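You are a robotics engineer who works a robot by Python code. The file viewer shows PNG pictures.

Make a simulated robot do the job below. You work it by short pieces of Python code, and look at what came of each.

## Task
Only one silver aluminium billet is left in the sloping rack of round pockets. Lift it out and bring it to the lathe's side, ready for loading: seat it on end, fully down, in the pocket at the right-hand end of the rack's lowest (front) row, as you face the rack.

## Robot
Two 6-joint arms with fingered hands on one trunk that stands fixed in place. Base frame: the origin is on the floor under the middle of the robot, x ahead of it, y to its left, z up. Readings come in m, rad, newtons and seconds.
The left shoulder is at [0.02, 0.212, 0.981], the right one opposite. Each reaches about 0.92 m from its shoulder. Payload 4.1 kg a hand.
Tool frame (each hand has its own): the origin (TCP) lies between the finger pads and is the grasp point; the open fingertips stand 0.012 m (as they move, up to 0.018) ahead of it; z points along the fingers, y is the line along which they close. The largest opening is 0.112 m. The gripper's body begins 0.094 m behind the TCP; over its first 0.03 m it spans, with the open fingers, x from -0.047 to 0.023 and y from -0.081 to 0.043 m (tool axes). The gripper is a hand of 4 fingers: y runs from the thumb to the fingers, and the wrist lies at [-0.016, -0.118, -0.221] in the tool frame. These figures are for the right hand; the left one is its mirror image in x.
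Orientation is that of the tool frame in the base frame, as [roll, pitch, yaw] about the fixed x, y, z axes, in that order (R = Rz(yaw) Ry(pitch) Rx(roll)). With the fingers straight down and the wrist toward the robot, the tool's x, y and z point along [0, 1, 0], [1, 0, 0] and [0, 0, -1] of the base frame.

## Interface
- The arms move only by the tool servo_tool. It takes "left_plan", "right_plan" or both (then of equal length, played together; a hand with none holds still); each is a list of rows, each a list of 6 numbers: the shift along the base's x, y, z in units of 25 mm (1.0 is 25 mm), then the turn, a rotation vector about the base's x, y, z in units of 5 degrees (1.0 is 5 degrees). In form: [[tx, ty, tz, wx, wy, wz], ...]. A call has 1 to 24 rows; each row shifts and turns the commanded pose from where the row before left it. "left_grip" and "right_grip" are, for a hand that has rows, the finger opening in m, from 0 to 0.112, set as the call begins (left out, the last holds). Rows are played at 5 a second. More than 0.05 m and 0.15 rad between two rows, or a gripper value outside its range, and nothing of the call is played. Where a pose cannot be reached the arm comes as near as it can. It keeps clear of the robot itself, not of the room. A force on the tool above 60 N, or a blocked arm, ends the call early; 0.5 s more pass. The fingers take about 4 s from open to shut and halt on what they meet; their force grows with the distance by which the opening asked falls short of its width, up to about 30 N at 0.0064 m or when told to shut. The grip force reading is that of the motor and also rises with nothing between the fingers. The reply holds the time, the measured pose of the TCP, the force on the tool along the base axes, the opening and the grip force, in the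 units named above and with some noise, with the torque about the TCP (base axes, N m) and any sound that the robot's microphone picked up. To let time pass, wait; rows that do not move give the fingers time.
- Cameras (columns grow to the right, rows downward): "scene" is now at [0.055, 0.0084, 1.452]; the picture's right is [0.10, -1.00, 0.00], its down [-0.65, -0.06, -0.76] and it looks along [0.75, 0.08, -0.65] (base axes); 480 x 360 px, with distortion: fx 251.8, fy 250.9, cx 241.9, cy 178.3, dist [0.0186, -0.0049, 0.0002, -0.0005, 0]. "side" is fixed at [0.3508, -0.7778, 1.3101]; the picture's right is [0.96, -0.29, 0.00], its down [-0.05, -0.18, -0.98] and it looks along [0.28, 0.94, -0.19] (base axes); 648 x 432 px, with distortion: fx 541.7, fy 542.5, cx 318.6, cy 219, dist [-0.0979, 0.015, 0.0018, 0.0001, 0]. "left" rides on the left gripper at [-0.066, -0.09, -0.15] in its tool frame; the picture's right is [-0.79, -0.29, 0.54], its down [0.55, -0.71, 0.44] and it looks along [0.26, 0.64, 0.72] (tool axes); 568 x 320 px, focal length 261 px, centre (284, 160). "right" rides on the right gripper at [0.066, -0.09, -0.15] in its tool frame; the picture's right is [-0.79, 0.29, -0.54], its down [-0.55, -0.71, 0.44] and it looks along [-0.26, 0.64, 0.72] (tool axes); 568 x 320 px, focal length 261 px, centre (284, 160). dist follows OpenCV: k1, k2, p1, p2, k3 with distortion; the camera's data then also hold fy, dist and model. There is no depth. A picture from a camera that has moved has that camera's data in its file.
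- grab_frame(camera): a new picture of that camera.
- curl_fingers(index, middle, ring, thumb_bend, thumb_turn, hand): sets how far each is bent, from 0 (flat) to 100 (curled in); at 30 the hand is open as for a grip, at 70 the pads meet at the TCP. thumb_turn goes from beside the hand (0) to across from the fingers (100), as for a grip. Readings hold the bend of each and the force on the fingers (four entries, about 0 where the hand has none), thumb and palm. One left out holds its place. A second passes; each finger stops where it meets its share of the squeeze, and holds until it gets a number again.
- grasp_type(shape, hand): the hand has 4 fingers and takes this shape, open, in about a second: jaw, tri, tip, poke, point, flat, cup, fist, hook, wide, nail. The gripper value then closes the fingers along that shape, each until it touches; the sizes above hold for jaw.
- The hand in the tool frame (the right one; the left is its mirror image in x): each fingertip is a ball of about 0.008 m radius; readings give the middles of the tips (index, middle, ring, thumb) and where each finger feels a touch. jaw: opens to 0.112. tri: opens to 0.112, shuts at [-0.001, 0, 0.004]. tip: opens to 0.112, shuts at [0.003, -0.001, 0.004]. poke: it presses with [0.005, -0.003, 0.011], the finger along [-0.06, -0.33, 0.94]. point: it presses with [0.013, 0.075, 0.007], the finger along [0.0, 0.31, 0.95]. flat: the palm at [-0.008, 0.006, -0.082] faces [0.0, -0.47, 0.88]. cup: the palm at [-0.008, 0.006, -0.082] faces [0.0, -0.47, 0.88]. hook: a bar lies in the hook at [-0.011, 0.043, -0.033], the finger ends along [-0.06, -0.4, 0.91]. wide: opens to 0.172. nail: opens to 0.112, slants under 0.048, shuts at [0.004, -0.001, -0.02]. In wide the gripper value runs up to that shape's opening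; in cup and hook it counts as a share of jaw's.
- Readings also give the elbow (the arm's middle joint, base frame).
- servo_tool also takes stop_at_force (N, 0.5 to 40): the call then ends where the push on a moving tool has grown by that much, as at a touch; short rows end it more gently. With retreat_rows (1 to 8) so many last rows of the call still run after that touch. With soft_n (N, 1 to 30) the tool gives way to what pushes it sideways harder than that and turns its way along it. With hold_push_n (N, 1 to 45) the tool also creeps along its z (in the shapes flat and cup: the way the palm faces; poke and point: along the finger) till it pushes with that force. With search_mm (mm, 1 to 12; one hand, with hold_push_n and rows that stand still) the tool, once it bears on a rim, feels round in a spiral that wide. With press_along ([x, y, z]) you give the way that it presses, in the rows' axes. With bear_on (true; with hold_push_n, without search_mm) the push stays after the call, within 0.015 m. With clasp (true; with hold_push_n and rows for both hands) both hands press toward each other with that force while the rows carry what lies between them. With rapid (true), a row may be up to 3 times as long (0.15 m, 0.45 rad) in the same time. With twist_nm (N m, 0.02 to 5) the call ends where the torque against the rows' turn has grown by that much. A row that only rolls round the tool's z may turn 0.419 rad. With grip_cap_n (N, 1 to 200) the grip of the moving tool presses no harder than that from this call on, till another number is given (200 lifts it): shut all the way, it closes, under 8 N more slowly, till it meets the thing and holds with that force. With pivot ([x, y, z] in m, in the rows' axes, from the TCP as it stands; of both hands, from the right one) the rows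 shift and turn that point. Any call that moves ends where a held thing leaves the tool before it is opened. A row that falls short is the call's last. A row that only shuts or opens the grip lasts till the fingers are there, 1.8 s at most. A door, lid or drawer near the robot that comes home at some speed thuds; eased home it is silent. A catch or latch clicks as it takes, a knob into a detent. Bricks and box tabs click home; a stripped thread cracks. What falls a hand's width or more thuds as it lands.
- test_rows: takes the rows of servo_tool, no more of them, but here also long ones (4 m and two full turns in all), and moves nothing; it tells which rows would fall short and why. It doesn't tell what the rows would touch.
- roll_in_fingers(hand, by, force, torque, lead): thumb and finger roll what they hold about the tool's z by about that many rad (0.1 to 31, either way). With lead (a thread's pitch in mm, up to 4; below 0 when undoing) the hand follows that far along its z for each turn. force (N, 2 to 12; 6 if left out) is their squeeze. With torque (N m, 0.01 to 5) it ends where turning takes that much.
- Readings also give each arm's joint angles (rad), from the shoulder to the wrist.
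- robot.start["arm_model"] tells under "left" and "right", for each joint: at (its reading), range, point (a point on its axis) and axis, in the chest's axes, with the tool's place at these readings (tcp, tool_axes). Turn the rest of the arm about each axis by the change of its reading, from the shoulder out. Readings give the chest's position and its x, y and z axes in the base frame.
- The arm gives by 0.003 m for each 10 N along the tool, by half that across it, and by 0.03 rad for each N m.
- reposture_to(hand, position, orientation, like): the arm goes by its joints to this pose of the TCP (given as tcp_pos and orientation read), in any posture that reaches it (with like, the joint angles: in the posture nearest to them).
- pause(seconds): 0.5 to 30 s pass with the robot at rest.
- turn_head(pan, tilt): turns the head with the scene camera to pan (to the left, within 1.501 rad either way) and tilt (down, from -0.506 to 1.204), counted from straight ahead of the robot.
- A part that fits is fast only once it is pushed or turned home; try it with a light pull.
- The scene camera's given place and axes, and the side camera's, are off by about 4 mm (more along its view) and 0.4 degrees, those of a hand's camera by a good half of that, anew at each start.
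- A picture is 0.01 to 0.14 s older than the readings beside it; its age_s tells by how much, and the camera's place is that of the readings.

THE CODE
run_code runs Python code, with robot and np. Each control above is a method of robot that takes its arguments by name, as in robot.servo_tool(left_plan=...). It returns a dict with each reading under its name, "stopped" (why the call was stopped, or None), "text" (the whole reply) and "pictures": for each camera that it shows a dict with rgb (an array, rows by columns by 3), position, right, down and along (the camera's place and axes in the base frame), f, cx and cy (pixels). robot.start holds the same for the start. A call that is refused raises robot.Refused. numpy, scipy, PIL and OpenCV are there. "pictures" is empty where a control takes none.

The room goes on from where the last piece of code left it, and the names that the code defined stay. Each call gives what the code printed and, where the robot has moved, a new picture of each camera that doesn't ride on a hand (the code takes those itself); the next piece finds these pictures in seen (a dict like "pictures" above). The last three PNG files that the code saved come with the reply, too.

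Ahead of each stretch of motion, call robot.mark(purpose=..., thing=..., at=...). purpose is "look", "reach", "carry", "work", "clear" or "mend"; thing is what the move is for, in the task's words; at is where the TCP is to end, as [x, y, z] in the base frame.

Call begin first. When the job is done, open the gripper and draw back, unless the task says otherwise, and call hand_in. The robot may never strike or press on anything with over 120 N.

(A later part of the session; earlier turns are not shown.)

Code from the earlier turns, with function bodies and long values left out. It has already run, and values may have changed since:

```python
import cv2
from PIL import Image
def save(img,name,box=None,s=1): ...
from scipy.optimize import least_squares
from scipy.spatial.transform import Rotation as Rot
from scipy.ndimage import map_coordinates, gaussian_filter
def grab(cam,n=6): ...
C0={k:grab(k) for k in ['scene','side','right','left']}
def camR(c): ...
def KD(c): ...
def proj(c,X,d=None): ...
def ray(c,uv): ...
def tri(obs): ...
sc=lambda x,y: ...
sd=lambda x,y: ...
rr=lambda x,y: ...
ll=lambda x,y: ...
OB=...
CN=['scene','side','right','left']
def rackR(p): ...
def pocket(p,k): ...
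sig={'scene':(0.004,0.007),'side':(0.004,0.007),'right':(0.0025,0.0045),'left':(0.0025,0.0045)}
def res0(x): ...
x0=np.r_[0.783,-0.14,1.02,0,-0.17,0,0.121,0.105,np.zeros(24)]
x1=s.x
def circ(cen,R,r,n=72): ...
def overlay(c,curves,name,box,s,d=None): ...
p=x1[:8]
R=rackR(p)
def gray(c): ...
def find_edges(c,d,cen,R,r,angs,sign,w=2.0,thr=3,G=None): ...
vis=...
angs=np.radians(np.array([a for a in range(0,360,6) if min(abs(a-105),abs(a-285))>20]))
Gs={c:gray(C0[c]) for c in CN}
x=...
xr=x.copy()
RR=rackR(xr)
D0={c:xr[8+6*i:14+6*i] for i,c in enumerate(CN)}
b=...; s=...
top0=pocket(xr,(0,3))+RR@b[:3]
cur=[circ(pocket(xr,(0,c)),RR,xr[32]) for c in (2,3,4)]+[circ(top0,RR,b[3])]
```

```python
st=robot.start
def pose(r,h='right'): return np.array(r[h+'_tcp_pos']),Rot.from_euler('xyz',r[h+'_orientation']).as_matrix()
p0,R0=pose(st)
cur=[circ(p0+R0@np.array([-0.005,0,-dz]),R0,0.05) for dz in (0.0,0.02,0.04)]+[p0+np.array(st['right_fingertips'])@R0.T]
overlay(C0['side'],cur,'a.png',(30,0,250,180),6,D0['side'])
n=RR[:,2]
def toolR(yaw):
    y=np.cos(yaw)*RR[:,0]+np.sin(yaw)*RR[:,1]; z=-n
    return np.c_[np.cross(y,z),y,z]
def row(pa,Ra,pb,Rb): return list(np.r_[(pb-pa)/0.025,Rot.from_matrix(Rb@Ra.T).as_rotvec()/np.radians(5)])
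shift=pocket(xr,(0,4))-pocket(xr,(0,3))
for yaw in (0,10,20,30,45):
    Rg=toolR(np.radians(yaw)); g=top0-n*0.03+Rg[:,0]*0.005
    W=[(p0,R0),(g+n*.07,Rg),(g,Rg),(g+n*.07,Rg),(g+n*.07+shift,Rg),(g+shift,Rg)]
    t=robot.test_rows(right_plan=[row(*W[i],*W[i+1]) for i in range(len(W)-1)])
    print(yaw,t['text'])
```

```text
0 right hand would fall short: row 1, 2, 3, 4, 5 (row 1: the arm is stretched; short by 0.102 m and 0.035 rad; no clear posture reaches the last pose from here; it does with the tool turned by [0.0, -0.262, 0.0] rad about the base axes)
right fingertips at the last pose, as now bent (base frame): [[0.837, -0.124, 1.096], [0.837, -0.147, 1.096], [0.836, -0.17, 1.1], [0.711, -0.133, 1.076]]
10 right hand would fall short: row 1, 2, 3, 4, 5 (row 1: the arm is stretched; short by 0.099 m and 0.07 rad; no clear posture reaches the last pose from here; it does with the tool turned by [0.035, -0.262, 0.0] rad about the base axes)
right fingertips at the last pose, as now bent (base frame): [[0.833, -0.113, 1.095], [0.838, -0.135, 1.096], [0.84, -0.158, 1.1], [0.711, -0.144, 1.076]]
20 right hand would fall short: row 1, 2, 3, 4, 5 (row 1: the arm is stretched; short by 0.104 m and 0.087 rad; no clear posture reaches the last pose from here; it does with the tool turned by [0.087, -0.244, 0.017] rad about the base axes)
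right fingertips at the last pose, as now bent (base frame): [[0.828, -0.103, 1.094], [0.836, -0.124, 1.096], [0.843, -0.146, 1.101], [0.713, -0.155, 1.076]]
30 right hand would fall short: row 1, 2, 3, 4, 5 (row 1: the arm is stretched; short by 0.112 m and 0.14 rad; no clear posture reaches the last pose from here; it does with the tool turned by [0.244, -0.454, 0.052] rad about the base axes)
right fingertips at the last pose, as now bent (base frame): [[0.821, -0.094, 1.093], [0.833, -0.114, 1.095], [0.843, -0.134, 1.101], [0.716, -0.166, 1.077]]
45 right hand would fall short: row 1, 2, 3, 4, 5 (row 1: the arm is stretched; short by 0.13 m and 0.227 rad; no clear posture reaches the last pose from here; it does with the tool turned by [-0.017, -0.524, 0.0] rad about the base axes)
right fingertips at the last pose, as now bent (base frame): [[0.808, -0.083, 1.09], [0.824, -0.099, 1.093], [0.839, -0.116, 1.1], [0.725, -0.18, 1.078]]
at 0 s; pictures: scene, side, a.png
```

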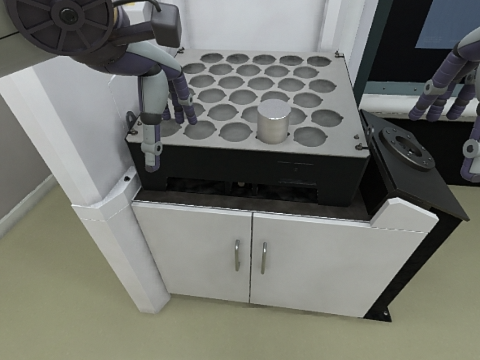

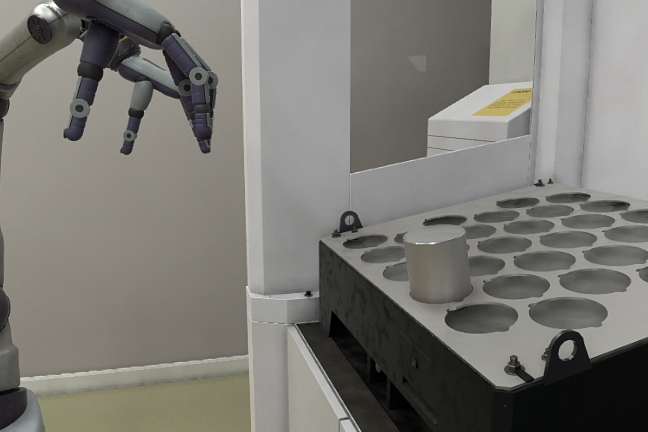

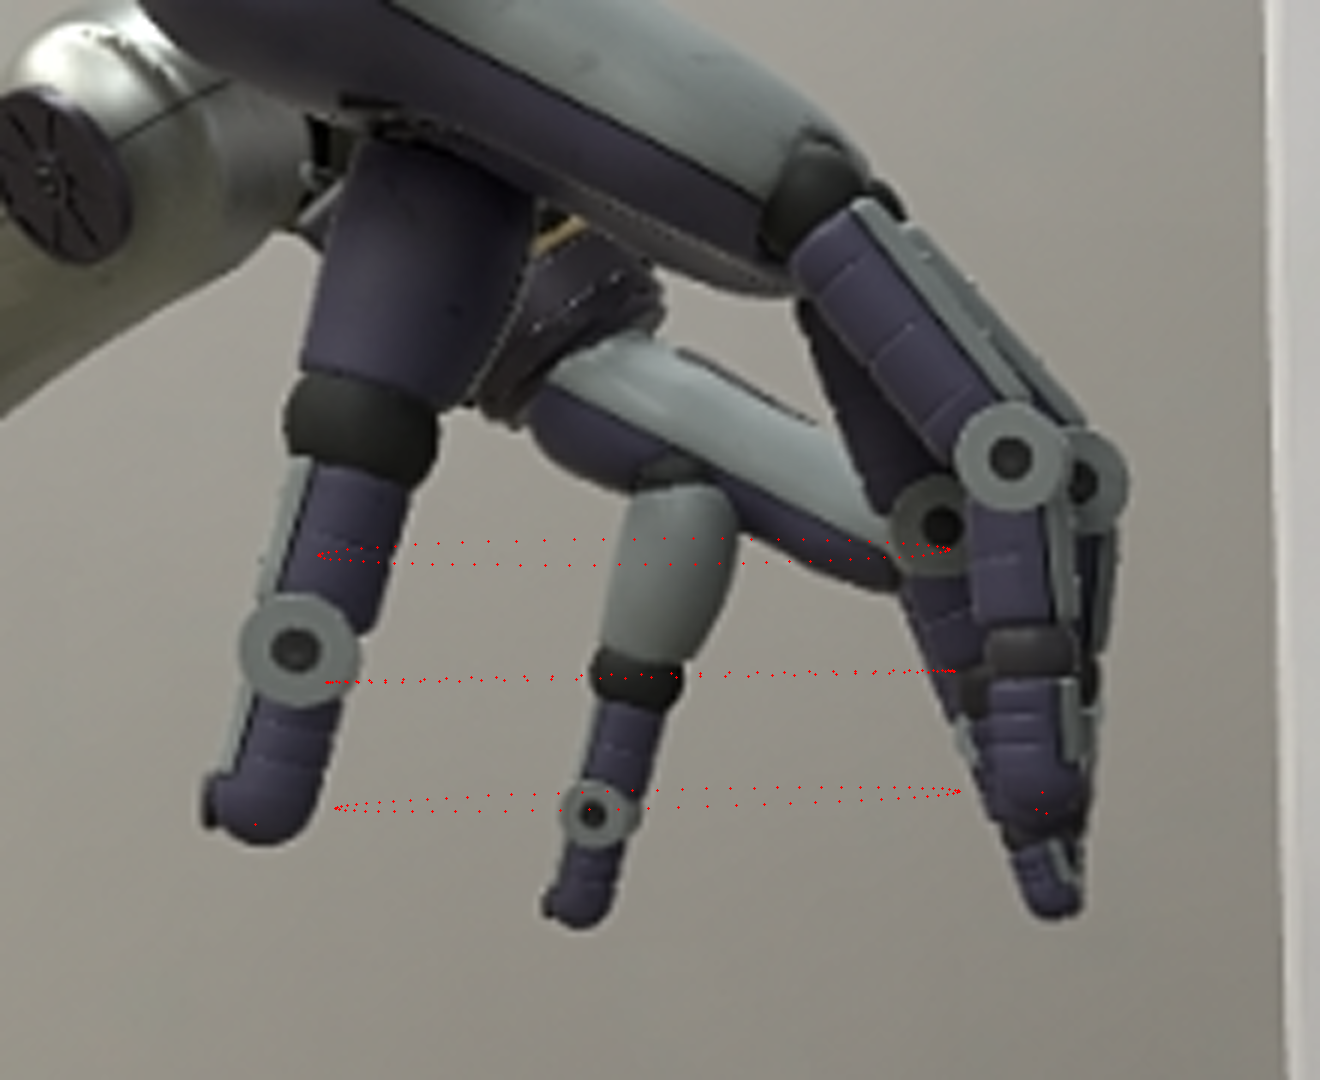

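```python
AM=st['arm_model'];chest=np.array(st['chest position'])
def fk(q,h='right'):
    m=AM[h];R=np.eye(3);t=np.zeros(3);pts=[]
    for i in range(7):
        a=np.array(m['axis'][i]);p=np.array(m['point'][i]);pts.append(R@p+t+chest)
        if np.linalg.norm(a)<.1: continue
        Ri=Rot.from_rotvec(a/np.linalg.norm(a)*(q[i]-m['at'][i])).as_matrix()
        t=t+R@(p-Ri@p);R=R@Ri
    return R@np.array(m['tcp'])+t+chest,R@np.array(m['tool_axes']).T,np.array(pts)
def ik(p,R,q0,h='right'):
    idx=[0,1,3,4,5,6];rg=np.array(AM[h]['range'])[idx]
    def f(v):
        q=np.zeros(7);q[idx]=v;pp,Rr,_=fk(q,h)
        return np.r_[pp-p,0.3*Rot.from_matrix(Rr@R.T).as_rotvec()]
    s=least_squares(f,np.clip(np.array(q0)[idx],rg[:,0]+1e-4,rg[:,1]-1e-4),bounds=(rg[:,0],rg[:,1]))
    q=np.zeros(7);q[idx]=s.x;return q,np.linalg.norm(s.fun)
def sideR(a):
    z=np.cos(a)*RR[:,0]+np.sin(a)*RR[:,1]
    return np.c_[n,np.cross(z,n),z]
ax0=top0-n*b[2]
np.set_printoptions(suppress=True,linewidth=160)
for a in (0,15,30,45,60,75):
    Rg=sideR(np.radians(a));g=ax0+n*0.068+Rg[:,2]*0.005;pre=g-Rg[:,2]*0.08+n*.01
    W=[(p0,R0),(pre,Rg),(g,Rg),(g+n*.07,Rg),(g+n*.07+shift,Rg),(g+shift,Rg)]
    q=st['right_joint angles'];print('a',a)
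    for i in range(len(W)-1):
        N=20 if i==0 else 4;rv=Rot.from_matrix(W[i+1][1]@W[i][1].T).as_rotvec();mn=9
        for k in range(1,N+1):
            q,e=ik(W[i][0]+(W[i+1][0]-W[i][0])*k/N,Rot.from_rotvec(rv*k/N).as_matrix()@W[i][1],q);mn=min(mn,abs(q[5]))
        pts=fk(q)[2];print('  ',q.round(2),round(e,4),round(mn,2),'elbow',pts[3].round(2),'wrist',pts[5].round(2))
    print(robot.test_rows(right_plan=[row(*W[i],*W[i+1]) for i in range(len(W)-1)])['text'].split('\n')[0])
def onplane(c,uv,h=0):
    f=lambda v:proj(C0[c],pocket(xr,(0,4))+RR@np.r_[v,h],D0[c])[0]-uv
    return least_squares(f,[0,0]).x
print('front edge',onplane('scene',sc(800,557)),onplane('scene',sc(1280,588)),'bolt',onplane('scene',sc(1243,538)))
```

```text
a 0
   [-0.62  1.67  0.    0.03 -1.85  1.44  3.  ] 0.1004 0.78 elbow [0.32 0.01 0.98] wrist [0.54 0.17 1.1 ]
   [-0.53  1.65  0.    0.03 -1.85  1.23  3.  ] 0.073 1.23 elbow [ 0.34 -0.01  0.98] wrist [0.58 0.12 1.1 ]
   [-0.56  1.58  0.    0.03 -1.87  1.24  3.  ] 0.049 1.24 elbow [ 0.33 -0.01  1.01] wrist [0.56 0.12 1.15]
   [-0.42  1.51  0.    0.03 -1.86  1.17  3.  ] 0.0758 1.17 elbow [ 0.36 -0.06  1.02] wrist [0.61 0.02 1.16]
   [-0.39  1.59  0.    0.03 -1.84  1.16  3.  ] 0.0934 1.16 elbow [ 0.36 -0.06  0.99] wrist [0.62 0.02 1.11]
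right hand would fall short: row 1, 2, 3, 4, 5 (row 1: joint 6 at its end (1 is at the shoulder); short by 0.222 m and 1.047 rad; another posture of the arm reaches the last pose)
a 15
   [-0.57  1.64  0.    0.03 -1.83  1.22  3.  ] 0.1415 0.57 elbow [ 0.33 -0.    0.99] wrist [0.56 0.13 1.11]
   [-0.5   1.63  0.    0.03 -1.83  1.    3.  ] 0.0894 1.0 elbow [ 0.34 -0.03  0.98] wrist [0.59 0.09 1.1 ]
   [-0.53  1.56  0.    0.03 -1.85  1.01  3.  ] 0.0726 1.01 elbow [ 0.34 -0.02  1.01] wrist [0.58 0.09 1.15]
   [-0.37  1.49  0.    0.03 -1.83  0.9   3.  ] 0.1103 0.9 elbow [ 0.37 -0.08  1.02] wrist [ 0.62 -0.01  1.16]
   [-0.34  1.57  0.    0.03 -1.82  0.89  3.  ] 0.122 0.89 elbow [ 0.37 -0.08  0.99] wrist [ 0.63 -0.01  1.11]
right hand would fall short: row 1, 2, 3, 4, 5 (row 1: joint 6 at its end (1 is at the shoulder); short by 0.217 m and 0.977 rad; another posture of the arm reaches the last pose)
a 30
   [-0.43  0.82  0.    1.22 -1.74  0.7   3.  ] 0.2062 0.31 elbow [ 0.29 -0.17  1.24] wrist [ 0.55 -0.03  1.24]
   [-0.42  1.61  0.    0.03 -1.82  0.67  3.  ] 0.1135 0.67 elbow [ 0.36 -0.05  0.98] wrist [0.61 0.04 1.1 ]
   [-0.45  1.54  0.    0.03 -1.83  0.69  3.  ] 0.1026 0.68 elbow [ 0.36 -0.05  1.01] wrist [0.6  0.05 1.15]
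   [-0.24  1.46  0.    0.03 -1.81  0.44  3.  ] 0.1375 0.44 elbow [ 0.38 -0.13  1.02] wrist [ 0.64 -0.09  1.15]
   [-0.2   1.53  0.    0.03 -1.81  0.41  3.  ] 0.145 0.41 elbow [ 0.39 -0.13  0.98] wrist [ 0.66 -0.1   1.1 ]
right hand would fall short: row 1, 2, 3, 4, 5 (row 1: joint 6 at its end (1 is at the shoulder); short by 0.222 m and 0.925 rad; another posture of the arm reaches the last pose)
a 45
   [-0.23  0.71  0.    1.3  -1.85  0.17  3.  ] 0.1926 0.01 elbow [ 0.28 -0.24  1.24] wrist [ 0.57 -0.15  1.24]
   [-0.24  1.57  0.    0.03 -1.82  0.08  3.  ] 0.123 0.03 elbow [ 0.38 -0.12  0.98] wrist [ 0.65 -0.07  1.09]
   [-0.28  1.5   0.    0.03 -1.82  0.11  3.  ] 0.1165 0.09 elbow [ 0.38 -0.11  1.01] wrist [ 0.64 -0.06  1.14]
   [-0.09  1.26  0.    0.03  0.87  0.3   0.34] 0.1272 0.0 elbow [ 0.38 -0.21  1.07] wrist [ 0.66 -0.25  1.12]
   [ 0.07  0.84  0.    1.48  2.84  0.89 -1.72] 0.0 0.81 elbow [ 0.32 -0.31  1.18] wrist [ 0.54 -0.2   1.03]
right hand would fall short: row 1, 2, 3, 4, 5 (row 1: the arm can't take that pose from this posture; short by 0.235 m and 0.908 rad; another posture of the arm reaches the last pose)
a 60
   [-0.16  0.78  0.    1.7  -0.31 -0.95  1.37] 0.0 0.08 elbow [ 0.3  -0.25  1.22] wrist [ 0.53 -0.21  1.04]
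   [-0.26  0.93  0.    1.43 -0.2  -0.83  1.32] 0.0 0.83 elbow [ 0.33 -0.2   1.19] wrist [ 0.57 -0.14  1.03]
   [-0.31  0.82  0.    1.42 -0.16 -0.7   1.3 ] 0.0 0.7 elbow [ 0.3  -0.2   1.23] wrist [ 0.56 -0.14  1.1 ]
   [-0.09  0.72  0.    1.53 -0.48 -0.76  1.55] 0.0 0.71 elbow [ 0.29 -0.28  1.23] wrist [ 0.55 -0.26  1.1 ]
   [-0.05  0.84  0.    1.53 -0.48 -0.88  1.51] 0.0 0.79 elbow [ 0.32 -0.27  1.19] wrist [ 0.57 -0.26  1.03]
every row is in reach
a 75
   [ 0.08  0.89  0.    1.06  1.85  0.78 -0.84] 0.0 0.45 elbow [ 0.33 -0.31  1.16] wrist [ 0.58 -0.27  1.05]
   [-0.03  1.    0.    0.92  1.92  0.67 -0.87] 0.0 0.67 elbow [ 0.35 -0.26  1.14] wrist [ 0.61 -0.19  1.04]
   [-0.09  0.89  0.    0.92  1.8   0.59 -0.71] 0.0 0.59 elbow [ 0.33 -0.26  1.18] wrist [ 0.6  -0.19  1.11]
   [ 0.09  0.84  0.    0.87  1.61  0.75 -0.51] 0.0 0.62 elbow [ 0.32 -0.31  1.18] wrist [ 0.59 -0.31  1.11]
   [ 0.14  0.95  0.    0.87  1.71  0.8  -0.66] 0.0 0.76 elbow [ 0.34 -0.32  1.14] wrist [ 0.6  -0.31  1.04]
every row is in reach
front edge [-0.08336086  0.12478253] [-0.08270517 -0.16073087] bolt [-0.04078433 -0.14628346]
at 0 s; pictures: scene, side
```

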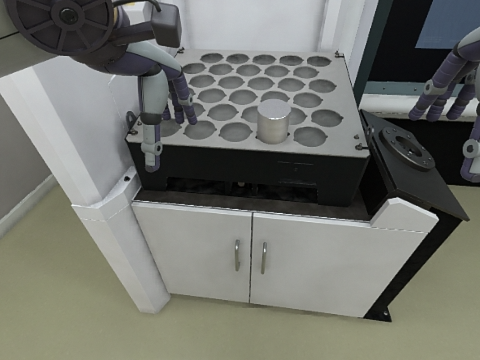

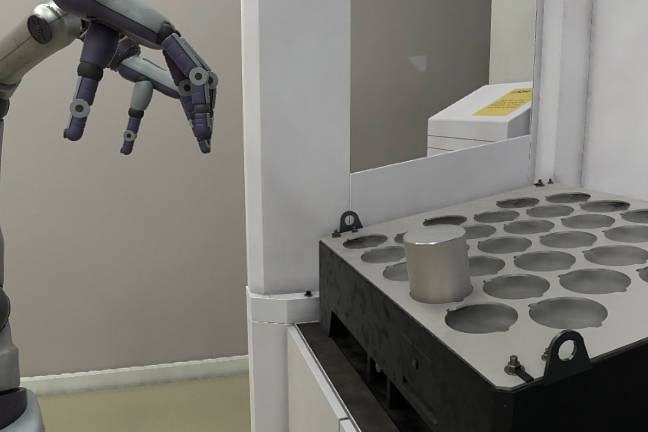

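```python
def rows_of(W): return [row(*W[i],*W[i+1]) for i in range(len(W)-1)]
def ease(N,k=3):
    v=np.minimum(1,np.minimum(np.arange(1,N+1),np.arange(N,0,-1))/k);return np.r_[0,np.cumsum(v)/v.sum()]
for a in (65,70):
    Rg=sideR(np.radians(a));g=ax0+n*0.070+Rg[:,2]*0.005;pre=g-Rg[:,2]*0.075+n*.008
    rv=Rot.from_matrix(Rg@R0.T).as_rotvec()
    c1=pre-Rg[:,2]*0.12+n*0.04+np.array([-0.05,0,0])
    W=[((1-s)**2*p0+2*s*(1-s)*c1+s*s*pre,Rot.from_rotvec(rv*s).as_matrix()@R0) for s in ease(22,4)]
    rw=np.array(rows_of(W));print(a,np.linalg.norm(rw[:,:3],axis=1).max()*.025,np.linalg.norm(rw[:,3:],axis=1).max()*np.radians(5))
    q=st['right_joint angles']
    for w in W:
        q,e=ik(*w,q);pts=fk(q)[2]
        tips=(w[0]+np.array([[-0.052,.102,-.009],[0,-.102,-.009]])@w[1].T-ax0)@RR
        print(q.round(2),round(e,3),w[0].round(3),pts[5].round(2),tips.round(3).ravel())
    print(robot.test_rows(right_plan=rw.tolist())['text'].split('\n')[0])
    for w in [g,g+n*.07,g+n*.07+shift,g+shift]:
        q,e=ik(w,Rg,q);print('  ',q.round(2),round(e,4))
```

```text
65 0.03387187530279372 0.08718538562634506
[-0.92 -0.1   0.    1.49 -0.73  1.59  0.8 ] 0.0 [ 0.334 -0.205  1.291] [ 0.22 -0.21  1.51] [-0.296 -0.256  0.338 -0.495 -0.194  0.372]
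[-0.89 -0.1   0.    1.5  -0.72  1.55  0.8 ] 0.0 [ 0.342 -0.205  1.287] [ 0.22 -0.22  1.51] [-0.29  -0.255  0.332 -0.488 -0.193  0.366]
[-0.84 -0.1   0.    1.53 -0.7   1.46  0.8 ] 0.0 [ 0.358 -0.204  1.278] [ 0.23 -0.22  1.5 ] [-0.276 -0.255  0.319 -0.474 -0.191  0.354]
[-0.75 -0.1   0.    1.57 -0.66  1.34  0.8 ] 0.0 [ 0.38  -0.202  1.265] [ 0.25 -0.23  1.48] [-0.257 -0.253  0.301 -0.454 -0.189  0.335]
[-0.65 -0.09  0.    1.61 -0.61  1.17  0.8 ] 0.0 [ 0.41  -0.199  1.249] [ 0.27 -0.25  1.46] [-0.232 -0.251  0.278 -0.429 -0.184  0.312]
[-0.56 -0.07  0.    1.65 -0.55  1.01  0.79] 0.0 [ 0.438 -0.196  1.234] [ 0.3  -0.26  1.43] [-0.208 -0.248  0.255 -0.404 -0.18   0.289]
[-0.48 -0.04  0.    1.67 -0.49  0.86  0.77] 0.0 [ 0.466 -0.192  1.219] [ 0.32 -0.27  1.41] [-0.184 -0.244  0.234 -0.38  -0.174  0.268]
[-0.4  -0.    0.    1.69 -0.42  0.72  0.75] 0.0 [ 0.492 -0.187  1.205] [ 0.34 -0.28  1.38] [-0.162 -0.24   0.213 -0.357 -0.168  0.248]
[-0.34  0.04  0.    1.7  -0.33  0.6   0.7 ] 0.0 [ 0.517 -0.182  1.191] [ 0.36 -0.29  1.36] [-0.14  -0.235  0.193 -0.334 -0.161  0.228]
[-0.29  0.09  0.    1.7  -0.21  0.48  0.63] 0.0 [ 0.542 -0.177  1.179] [ 0.38 -0.29  1.33] [-0.119 -0.229  0.174 -0.313 -0.154  0.21 ]
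[-0.25  0.14  0.    1.68 -0.05  0.39  0.52] 0.0 [ 0.565 -0.171  1.167] [ 0.39 -0.3   1.3 ] [-0.099 -0.223  0.156 -0.292 -0.146  0.193]
[-0.21  0.2   0.    1.63  0.18  0.33  0.33] 0.0 [ 0.587 -0.165  1.156] [ 0.41 -0.3   1.28] [-0.08  -0.216  0.139 -0.272 -0.137  0.176]
[-0.16  0.26  0.    1.57  0.48  0.31  0.09] 0.0 [ 0.608 -0.158  1.146] [ 0.43 -0.3   1.25] [-0.062 -0.208  0.123 -0.253 -0.128  0.161]
[-0.11  0.33  0.    1.51  0.8   0.32 -0.19] 0.0 [ 0.628 -0.151  1.137] [ 0.44 -0.3   1.22] [-0.045 -0.199  0.107 -0.235 -0.118  0.147]
[-0.05  0.39  0.    1.47  1.11  0.35 -0.46] 0.0 [ 0.647 -0.143  1.128] [ 0.46 -0.3   1.2 ] [-0.028 -0.19   0.093 -0.218 -0.108  0.134]
[-0.    0.45  0.    1.44  1.4   0.4  -0.69] 0.0 [ 0.665 -0.134  1.12 ] [ 0.47 -0.29  1.17] [-0.013 -0.18   0.08  -0.201 -0.097  0.123]
[ 0.03  0.52  0.    1.42  1.64  0.45 -0.89] 0.0 [ 0.682 -0.126  1.113] [ 0.49 -0.28  1.14] [ 0.002 -0.17   0.068 -0.186 -0.086  0.112]
[ 0.06  0.59  0.    1.41  1.84  0.52 -1.04] 0.0 [ 0.697 -0.116  1.107] [ 0.5  -0.27  1.12] [ 0.016 -0.159  0.057 -0.171 -0.074  0.102]
[ 0.07  0.65  0.    1.39  2.    0.6  -1.15] 0.0 [ 0.712 -0.106  1.101] [ 0.52 -0.26  1.1 ] [ 0.03  -0.147  0.046 -0.157 -0.062  0.094]
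[ 0.07  0.72  0.    1.38  2.13  0.67 -1.22] 0.0 [ 0.726 -0.096  1.097] [ 0.53 -0.25  1.07] [ 0.042 -0.135  0.037 -0.144 -0.049  0.087]
[ 0.07  0.77  0.    1.36  2.21  0.73 -1.26] 0.0 [ 0.735 -0.088  1.093] [ 0.54 -0.24  1.06] [ 0.051 -0.125  0.031 -0.135 -0.039  0.082]
[ 0.07  0.81  0.    1.35  2.27  0.76 -1.28] 0.0 [ 0.741 -0.083  1.092] [ 0.54 -0.23  1.05] [ 0.056 -0.118  0.028 -0.129 -0.032  0.079]
[ 0.06  0.82  0.    1.34  2.29  0.78 -1.29] 0.0 [ 0.744 -0.08   1.091] [ 0.55 -0.23  1.04] [ 0.059 -0.115  0.026 -0.126 -0.028  0.078]
every row is in reach
   [-0.04  0.96  0.    1.15  2.37  0.68 -1.32] 0.0
   [-0.09  0.84  0.    1.14  2.31  0.56 -1.22] 0.0
   [ 0.08  0.76  0.    1.11  1.97  0.64 -0.89] 0.0
   [ 0.13  0.88  0.    1.11  2.07  0.73 -1.03] 0.0
70 0.03486128533639537 0.0860578019444478
[-0.92 -0.1   0.    1.49 -0.73  1.59  0.8 ] 0.0 [ 0.334 -0.205  1.291] [ 0.22 -0.21  1.51] [-0.296 -0.256  0.338 -0.495 -0.194  0.372]
[-0.89 -0.1   0.    1.5  -0.72  1.55  0.8 ] 0.0 [ 0.342 -0.205  1.287] [ 0.22 -0.22  1.51] [-0.289 -0.255  0.331 -0.487 -0.193  0.366]
[-0.83 -0.1   0.    1.52 -0.69  1.46  0.79] 0.0 [ 0.359 -0.204  1.278] [ 0.24 -0.23  1.5 ] [-0.275 -0.255  0.319 -0.473 -0.192  0.354]
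[-0.74 -0.09  0.    1.55 -0.65  1.34  0.78] 0.0 [ 0.383 -0.203  1.266] [ 0.25 -0.24  1.48] [-0.254 -0.254  0.301 -0.452 -0.19   0.336]
[-0.63 -0.07  0.    1.58 -0.59  1.18  0.76] 0.0 [ 0.414 -0.201  1.25 ] [ 0.28 -0.25  1.46] [-0.228 -0.252  0.277 -0.425 -0.187  0.313]
[-0.54 -0.05  0.    1.61 -0.52  1.03  0.74] 0.0 [ 0.443 -0.198  1.234] [ 0.3  -0.26  1.43] [-0.202 -0.249  0.254 -0.399 -0.183  0.291]
[-0.45 -0.01  0.    1.62 -0.44  0.89  0.71] 0.0 [ 0.472 -0.194  1.22 ] [ 0.33 -0.28  1.41] [-0.177 -0.245  0.232 -0.374 -0.179  0.269]
[-0.38  0.03  0.    1.62 -0.35  0.76  0.66] 0.0 [ 0.499 -0.19   1.206] [ 0.35 -0.29  1.38] [-0.154 -0.241  0.211 -0.35  -0.173  0.249]
[-0.32  0.08  0.    1.62 -0.24  0.65  0.59] 0.0 [ 0.525 -0.186  1.193] [ 0.37 -0.29  1.36] [-0.131 -0.235  0.191 -0.327 -0.167  0.23 ]
[-0.27  0.13  0.    1.6  -0.1   0.56  0.5 ] 0.0 [ 0.55  -0.181  1.18 ] [ 0.39 -0.3   1.33] [-0.11  -0.229  0.172 -0.305 -0.161  0.212]
[-0.22  0.18  0.    1.57  0.07  0.49  0.38] 0.0 [ 0.573 -0.175  1.169] [ 0.41 -0.31  1.31] [-0.089 -0.223  0.154 -0.284 -0.154  0.194]
[-0.17  0.24  0.    1.52  0.28  0.45  0.22] 0.0 [ 0.596 -0.169  1.158] [ 0.43 -0.31  1.28] [-0.069 -0.215  0.137 -0.264 -0.146  0.178]
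[-0.13  0.31  0.    1.47  0.51  0.43  0.04] 0.0 [ 0.617 -0.162  1.148] [ 0.45 -0.31  1.25] [-0.051 -0.207  0.121 -0.244 -0.137  0.163]
[-0.08  0.37  0.    1.42  0.75  0.43 -0.15] 0.0 [ 0.637 -0.155  1.138] [ 0.46 -0.31  1.23] [-0.033 -0.198  0.106 -0.226 -0.128  0.149]
[-0.04  0.43  0.    1.37  0.99  0.44 -0.34] 0.0 [ 0.656 -0.147  1.13 ] [ 0.48 -0.31  1.2 ] [-0.016 -0.189  0.091 -0.209 -0.118  0.136]
[-0.    0.49  0.    1.34  1.21  0.47 -0.51] 0.0 [ 0.674 -0.138  1.122] [ 0.49 -0.31  1.18] [-0.    -0.178  0.078 -0.193 -0.107  0.124]
[ 0.03  0.56  0.    1.31  1.41  0.51 -0.66] 0.0 [ 0.69  -0.129  1.115] [ 0.51 -0.3   1.15] [ 0.014 -0.167  0.066 -0.178 -0.096  0.113]
[ 0.05  0.62  0.    1.28  1.59  0.56 -0.79] 0.0 [ 0.706 -0.12   1.108] [ 0.52 -0.29  1.12] [ 0.028 -0.155  0.055 -0.164 -0.085  0.103]
[ 0.07  0.69  0.    1.26  1.75  0.61 -0.9 ] 0.0 [ 0.72  -0.11   1.103] [ 0.54 -0.28  1.1 ] [ 0.041 -0.143  0.046 -0.151 -0.072  0.095]
[ 0.08  0.75  0.    1.24  1.89  0.67 -0.98] 0.0 [ 0.733 -0.099  1.098] [ 0.55 -0.27  1.08] [ 0.053 -0.13   0.037 -0.139 -0.06   0.087]
[ 0.08  0.8   0.    1.22  1.99  0.71 -1.03] 0.0 [ 0.741 -0.091  1.095] [ 0.56 -0.26  1.06] [ 0.061 -0.12   0.031 -0.131 -0.05   0.082]
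[ 0.07  0.84  0.    1.21  2.04  0.74 -1.06] 0.0 [ 0.747 -0.085  1.093] [ 0.56 -0.25  1.05] [ 0.066 -0.113  0.028 -0.125 -0.043  0.079]
[ 0.07  0.85  0.    1.2   2.07  0.76 -1.07] 0.0 [ 0.75  -0.082  1.092] [ 0.56 -0.25  1.04] [ 0.069 -0.109  0.026 -0.123 -0.039  0.078]
every row is in reach
   [-0.04  0.97  0.    1.04  2.14  0.65 -1.09] 0.0
   [-0.09  0.86  0.    1.03  2.04  0.55 -0.95] 0.0
   [ 0.09  0.79  0.    0.99  1.77  0.68 -0.68] 0.0
   [ 0.14  0.91  0.    1.    1.88  0.76 -0.84] 0.0
at 0 s; pictures: scene, side
```

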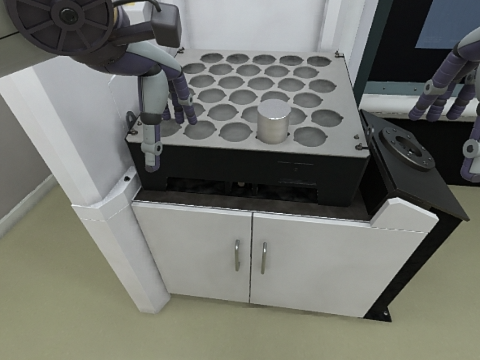

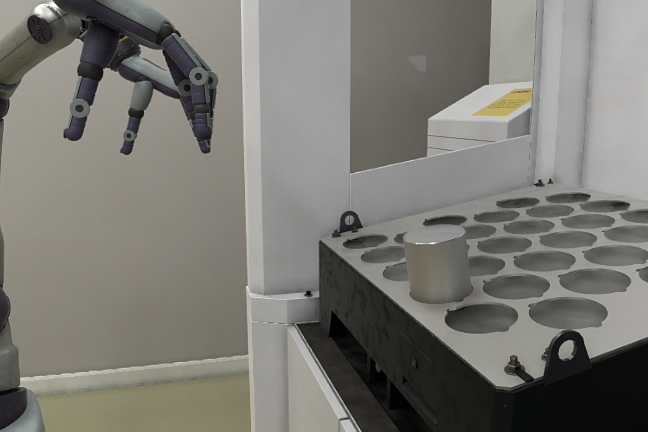

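```python
def show(r):
    p,R=pose(r)
    print('t',r['t'],'stop',r['stopped'],'| tcp',p,'rack',((p-ax0)@RR*1000).round(1),'rot err deg',np.degrees(Rot.from_matrix(R@Rg.T).as_rotvec()).round(2))
    for k in r:
        if k.startswith('right_') and k not in('right_tcp_pos','right_orientation','right_elbow'): print('  ',k,r[k])
        elif not k.startswith(('left_','right_','chest','head')) and k not in('t','stopped','text','pictures'): print('  ',k,r[k])
    print('   F rack',(np.array(r['right_ft_force'])@RR).round(1))
robot.mark(purpose='reach',thing='silver aluminium billet',at=g.round(4).tolist())
r=robot.grasp_type(shape='wide',hand='right')
r=robot.servo_tool(right_plan=rw.tolist(),right_grip=0.14)
cmd=pre.copy()
show(r)
C1={k:grab(k,4) for k in CN}
cur=[circ(pocket(xr,(0,c)),RR,xr[32]) for c in (2,3,4)]+[circ(top0,RR,b[3])]
overlay(C1['right'],cur,'a.png',(0,0,568,320),2.5)
```

```text
t 5.7 stop None | tcp [ 0.75   -0.0828  1.0925] rack [-23.5 -66.4  78.6] rot err deg [-0.12 -0.05  0.06]
   right_ft_force [0.0, -0.2, 0.3]
   right_ft_torque [0.0, 0.0, 0.0]
   right_finger_gap 0.1387
   right_grasp_force 0.1
   right_shape wide
   right_bend [23.0, 23.0, 22.0, 0.0, 100.0]
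   right_finger forces [0.0, 0.0, 0.0, 0.0, 0.0, 0.0]
   right_fingertips [[0.013, 0.0776, -0.0047], [-0.0113, 0.0781, -0.0043], [-0.0363, 0.0787, -0.0081], [0.0004, -0.0774, -0.0062]]
   right_joint angles [0.073, 0.852, 0.0, 1.201, 2.07, 0.759, -1.072]
   right joints allow a turn about the tool's z of [0.349, -1.222]
   F rack [ 0.1 -0.2  0.3]
at 6 s; pictures: scene, side, a.png
```

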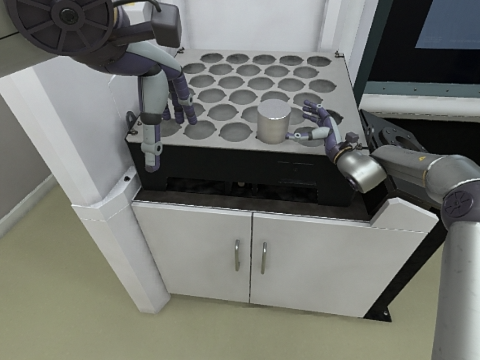

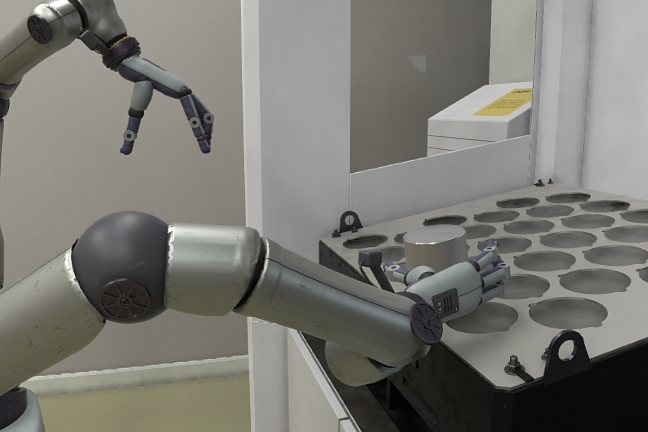

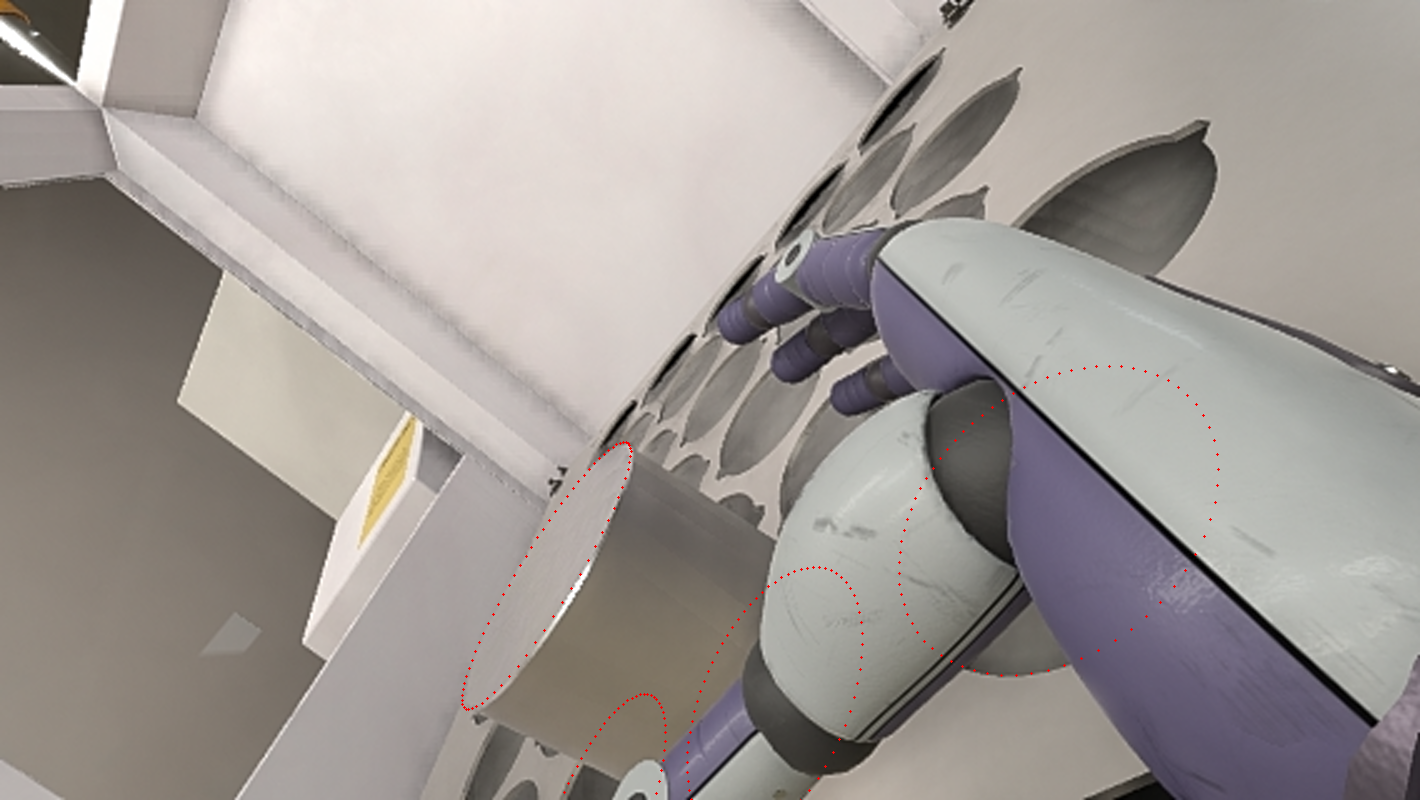

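```python
p1,R1=pose(r)
pts=fk(r['right_joint angles'])[2]
cur=[circ(p1+R1@np.array([0,0,-0.005]),RR,0.05),p1+np.array(r['right_fingertips'])@R1.T,pts[5:],circ(top0,RR,b[3])]
overlay(C1['scene'],cur,'a.png',(245,85,425,215),7,D0['scene'])
overlay(C1['side'],cur,'b.png',(310,210,610,410),4,D0['side'])
overlay(C1['left'],cur,'c.png',(270,0,520,140),5,D0['left'])
```

```text
at 6 s; pictures: a.png, b.png, c.png
```

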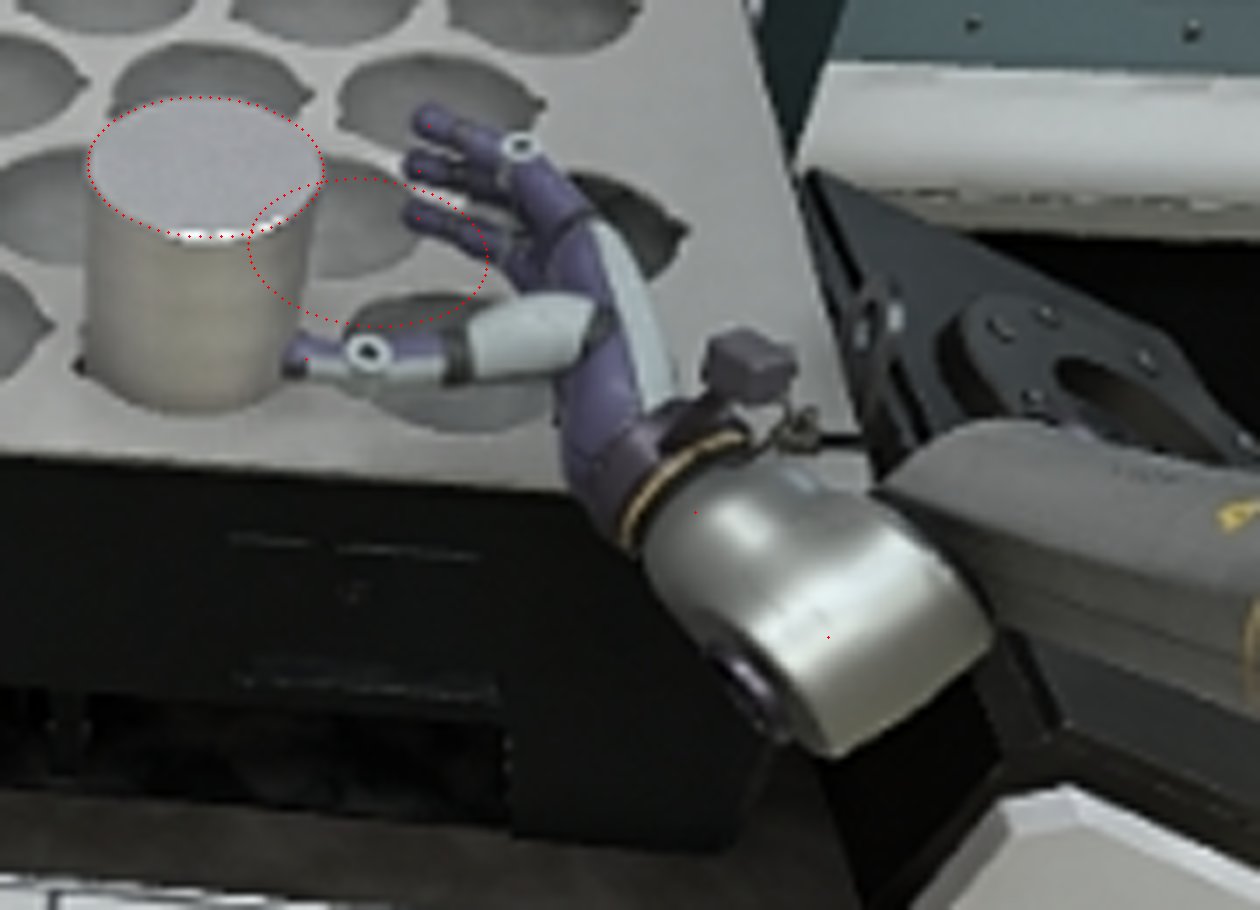

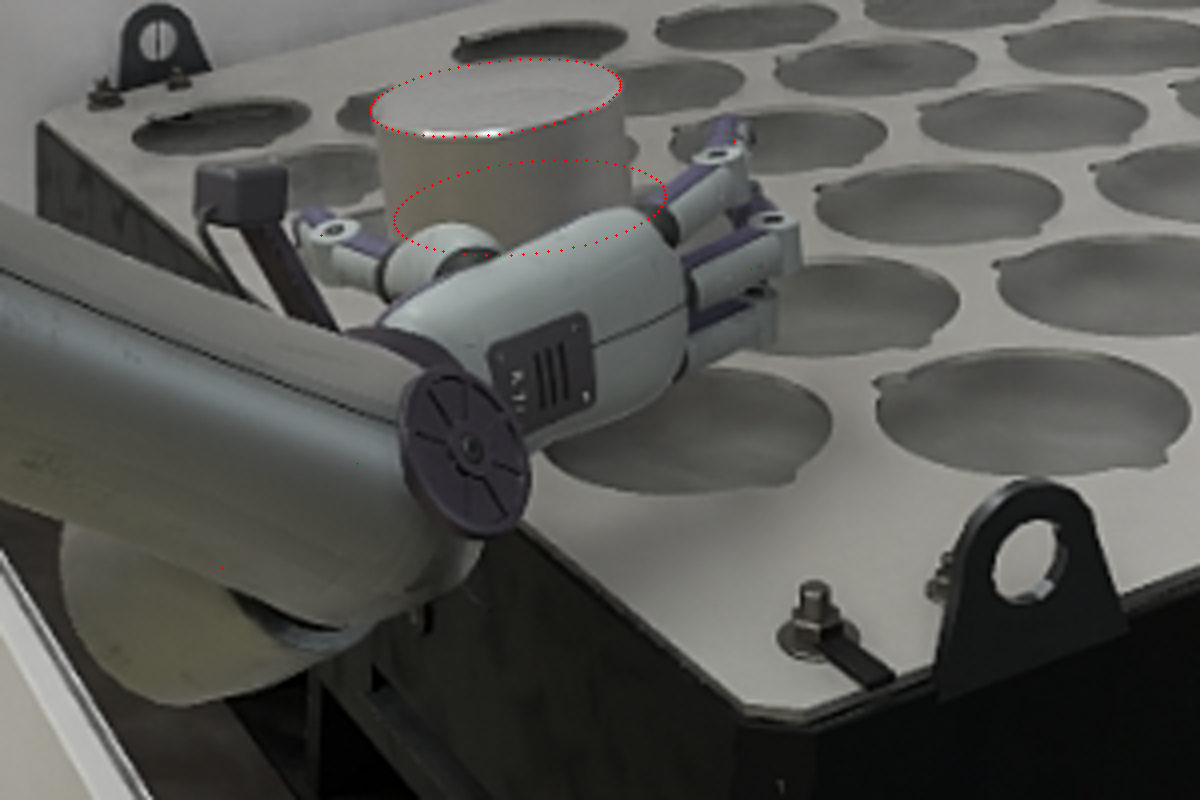

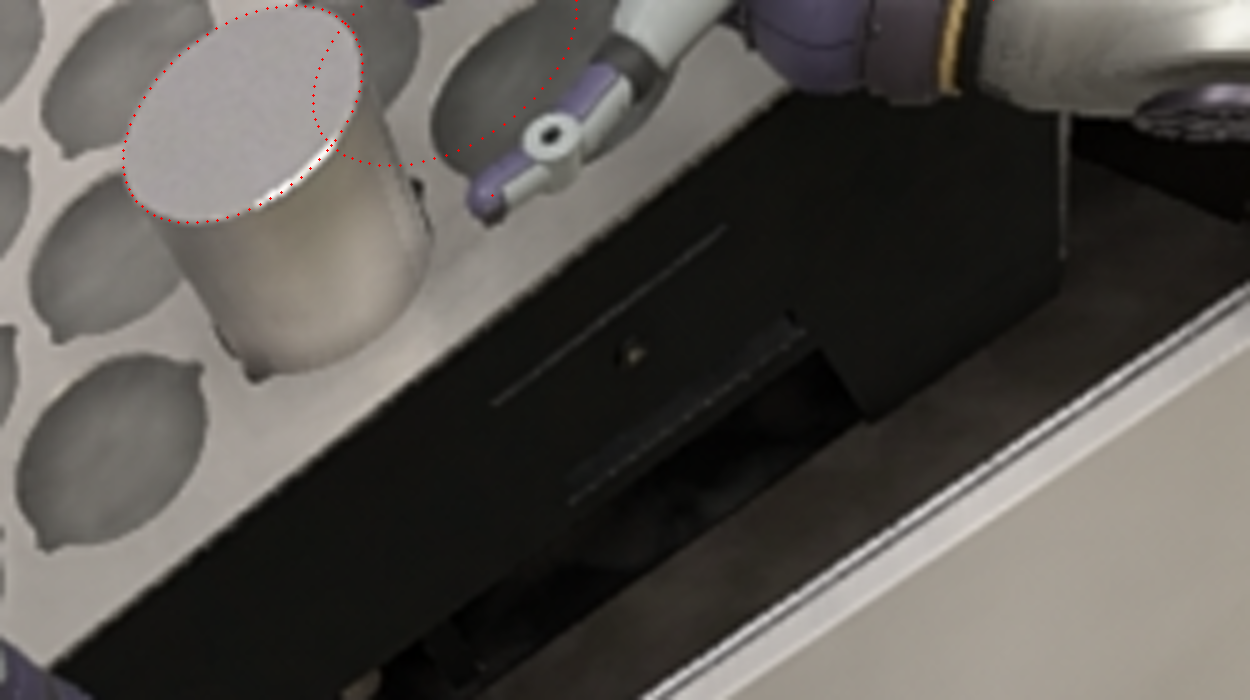

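```python
def line(pa,pb,N,k=2): return [list(np.r_[(pb-pa)*d/0.025,0,0,0]) for d in np.diff(ease(N,k))]
Z=[[0]*6]
r=robot.servo_tool(right_plan=line(cmd,g,7),right_grip=0.128);cmd=g.copy()
show(r)
if r['stopped'] is None and np.linalg.norm(r['right_ft_force'])<4:
    r=robot.servo_tool(right_plan=Z,right_grip=0.0)
    show(r)
    print(r['text'])
C2={k:grab(k,4) for k in CN}
cur=[circ(top0,RR,b[3])]
overlay(C2['scene'],cur,'a.png',(235,85,365,185),9,D0['scene'])
overlay(C2['right'],cur,'b.png',(0,0,568,320),2.5)
overlay(C2['left'],cur,'c.png',(270,0,420,100),8,D0['left'])
```

```text
t 7.5 stop None | tcp [ 0.7778 -0.0126  1.0886] rack [ 1.5  4.5 70.2] rot err deg [-0.07  0.06  0.  ]
   right_ft_force [0.0, 0.7, 0.0]
   right_ft_torque [-0.01, 0.01, -0.01]
   right_finger_gap 0.1277
   right_grasp_force 0.1
   right_shape wide
   right_bend [27.0, 26.0, 25.0, 10.0, 98.0]
   right_finger forces [0.0, 0.0, 0.0, 0.1, 0.0, 0.0]
   right_fingertips [[0.013, 0.0712, -0.0008], [-0.0111, 0.0719, -0.0002], [-0.0352, 0.0723, -0.0036], [0.0008, -0.0728, -0.0022]]
   right_joint angles [-0.037, 0.976, 0.0, 1.035, 2.133, 0.653, -1.089]
   right joints allow a turn about the tool's z of [0.175, -0.873]
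   F rack [-0.   0.7  0. ]
t 9.6 stop None | tcp [ 0.7796 -0.0138  1.0903] rack [ 3.6  3.3 71.6] rot err deg [ 0.05 -0.11 -0.1 ]
   right_ft_force [0.1, -1.7, -0.1]
   right_mean force [0.24, -0.47, 0.07]
   right_ft_torque [0.06, -0.09, -0.03]
   right_finger_gap 0.0993
   right_grasp_force 29.7
   right_shape wide
   right_bend [34.0, 38.0, 37.0, 34.0, 98.0]
   right_finger forces [20.1, 11.4, 4.7, 0.0, 34.6, 0.0]
   right_fingertips [[0.0107, 0.0575, 0.0048], [-0.0104, 0.0528, 0.004], [-0.0329, 0.0542, 0.0011], [0.0004, -0.0573, 0.0041]]
   right_touch [[0.0115, 0.0481, -0.0119], [-0.0103, 0.048, 0.0045], [-0.0324, 0.0476, -0.001], [0.0016, -0.0492, -0.0183]]
   right_joint angles [-0.035, 0.976, 0.0, 1.037, 2.142, 0.656, -1.098]
   right joints allow a turn about the tool's z of [0.175, -0.873]
   F rack [ 0.1 -1.7 -0.1]
t: 9.6
left_tcp_pos: [0.3642, 0.1449, 1.2533]
left_orientation: [3.14, 0.0, 1.497]
left_ft_force: [0.1, -0.2, -0.6]
left_mean force: [0.0, -0.02, 0.06]
left_ft_torque: [-0.02, 0.04, -0.01]
left_finger_gap: 0.1116
left_grasp_force: 0.1
left_shape: jaw
left_bend: [30.0, 30.0, 30.0, 30.0, 97.0]
left_finger forces: [0.0, 0.1, 0.0, 0.0, 0.1, 0.0]
left_fingertips: [[-0.0116, 0.063, 0.0043], [0.0111, 0.0639, 0.0039], [0.0336, 0.0642, 0.0], [0.0003, -0.0639, 0.0019]]
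left_joint angles: [-0.901, -0.031, 0.0, 1.6, -0.677, 1.379, 0.777]
left_elbow: [0.0353, 0.3241, 1.3384]
right_tcp_pos: [0.7796, -0.0138, 1.0903]
right_orientation: [1.215, -1.395, 3.123]
right_ft_force: [0.1, -1.7, -0.1]
right_mean force: [0.24, -0.47, 0.07]
right_ft_torque: [0.06, -0.09, -0.03]
right_finger_gap: 0.0993
right_grasp_force: 29.7
right_shape: wide
right_bend: [34.0, 38.0, 37.0, 34.0, 98.0]
right_finger forces: [20.1, 11.4, 4.7, 0.0, 34.6, 0.0]
right_fingertips: [[0.0107, 0.0575, 0.0048], [-0.0104, 0.0528, 0.004], [-0.0329, 0.0542, 0.0011], [0.0004, -0.0573, 0.0041]]
right_touch: [[0.0115, 0.0481, -0.0119], [-0.0103, 0.048, 0.0045], [-0.0324, 0.0476, -0.001], [0.0016, -0.0492, -0.0183]]
right_joint angles: [-0.035, 0.976, 0.0, 1.037, 2.142, 0.656, -1.098]
right_elbow: [0.3493, -0.2632, 1.1518]
right joints allow a turn about the tool's z of: [0.175, -0.873]
chest position: [-0.0002, 0.0003, 0.9795]
chest axes: [[1.0, -0.0001, 0.0], [0.0001, 1.0, 0.0001], [0.0, -0.0001, 1.0]]
head pan, tilt: [0.099, 0.712]
at 10 s; pictures: scene, side, a.png, b.png, c.png
```

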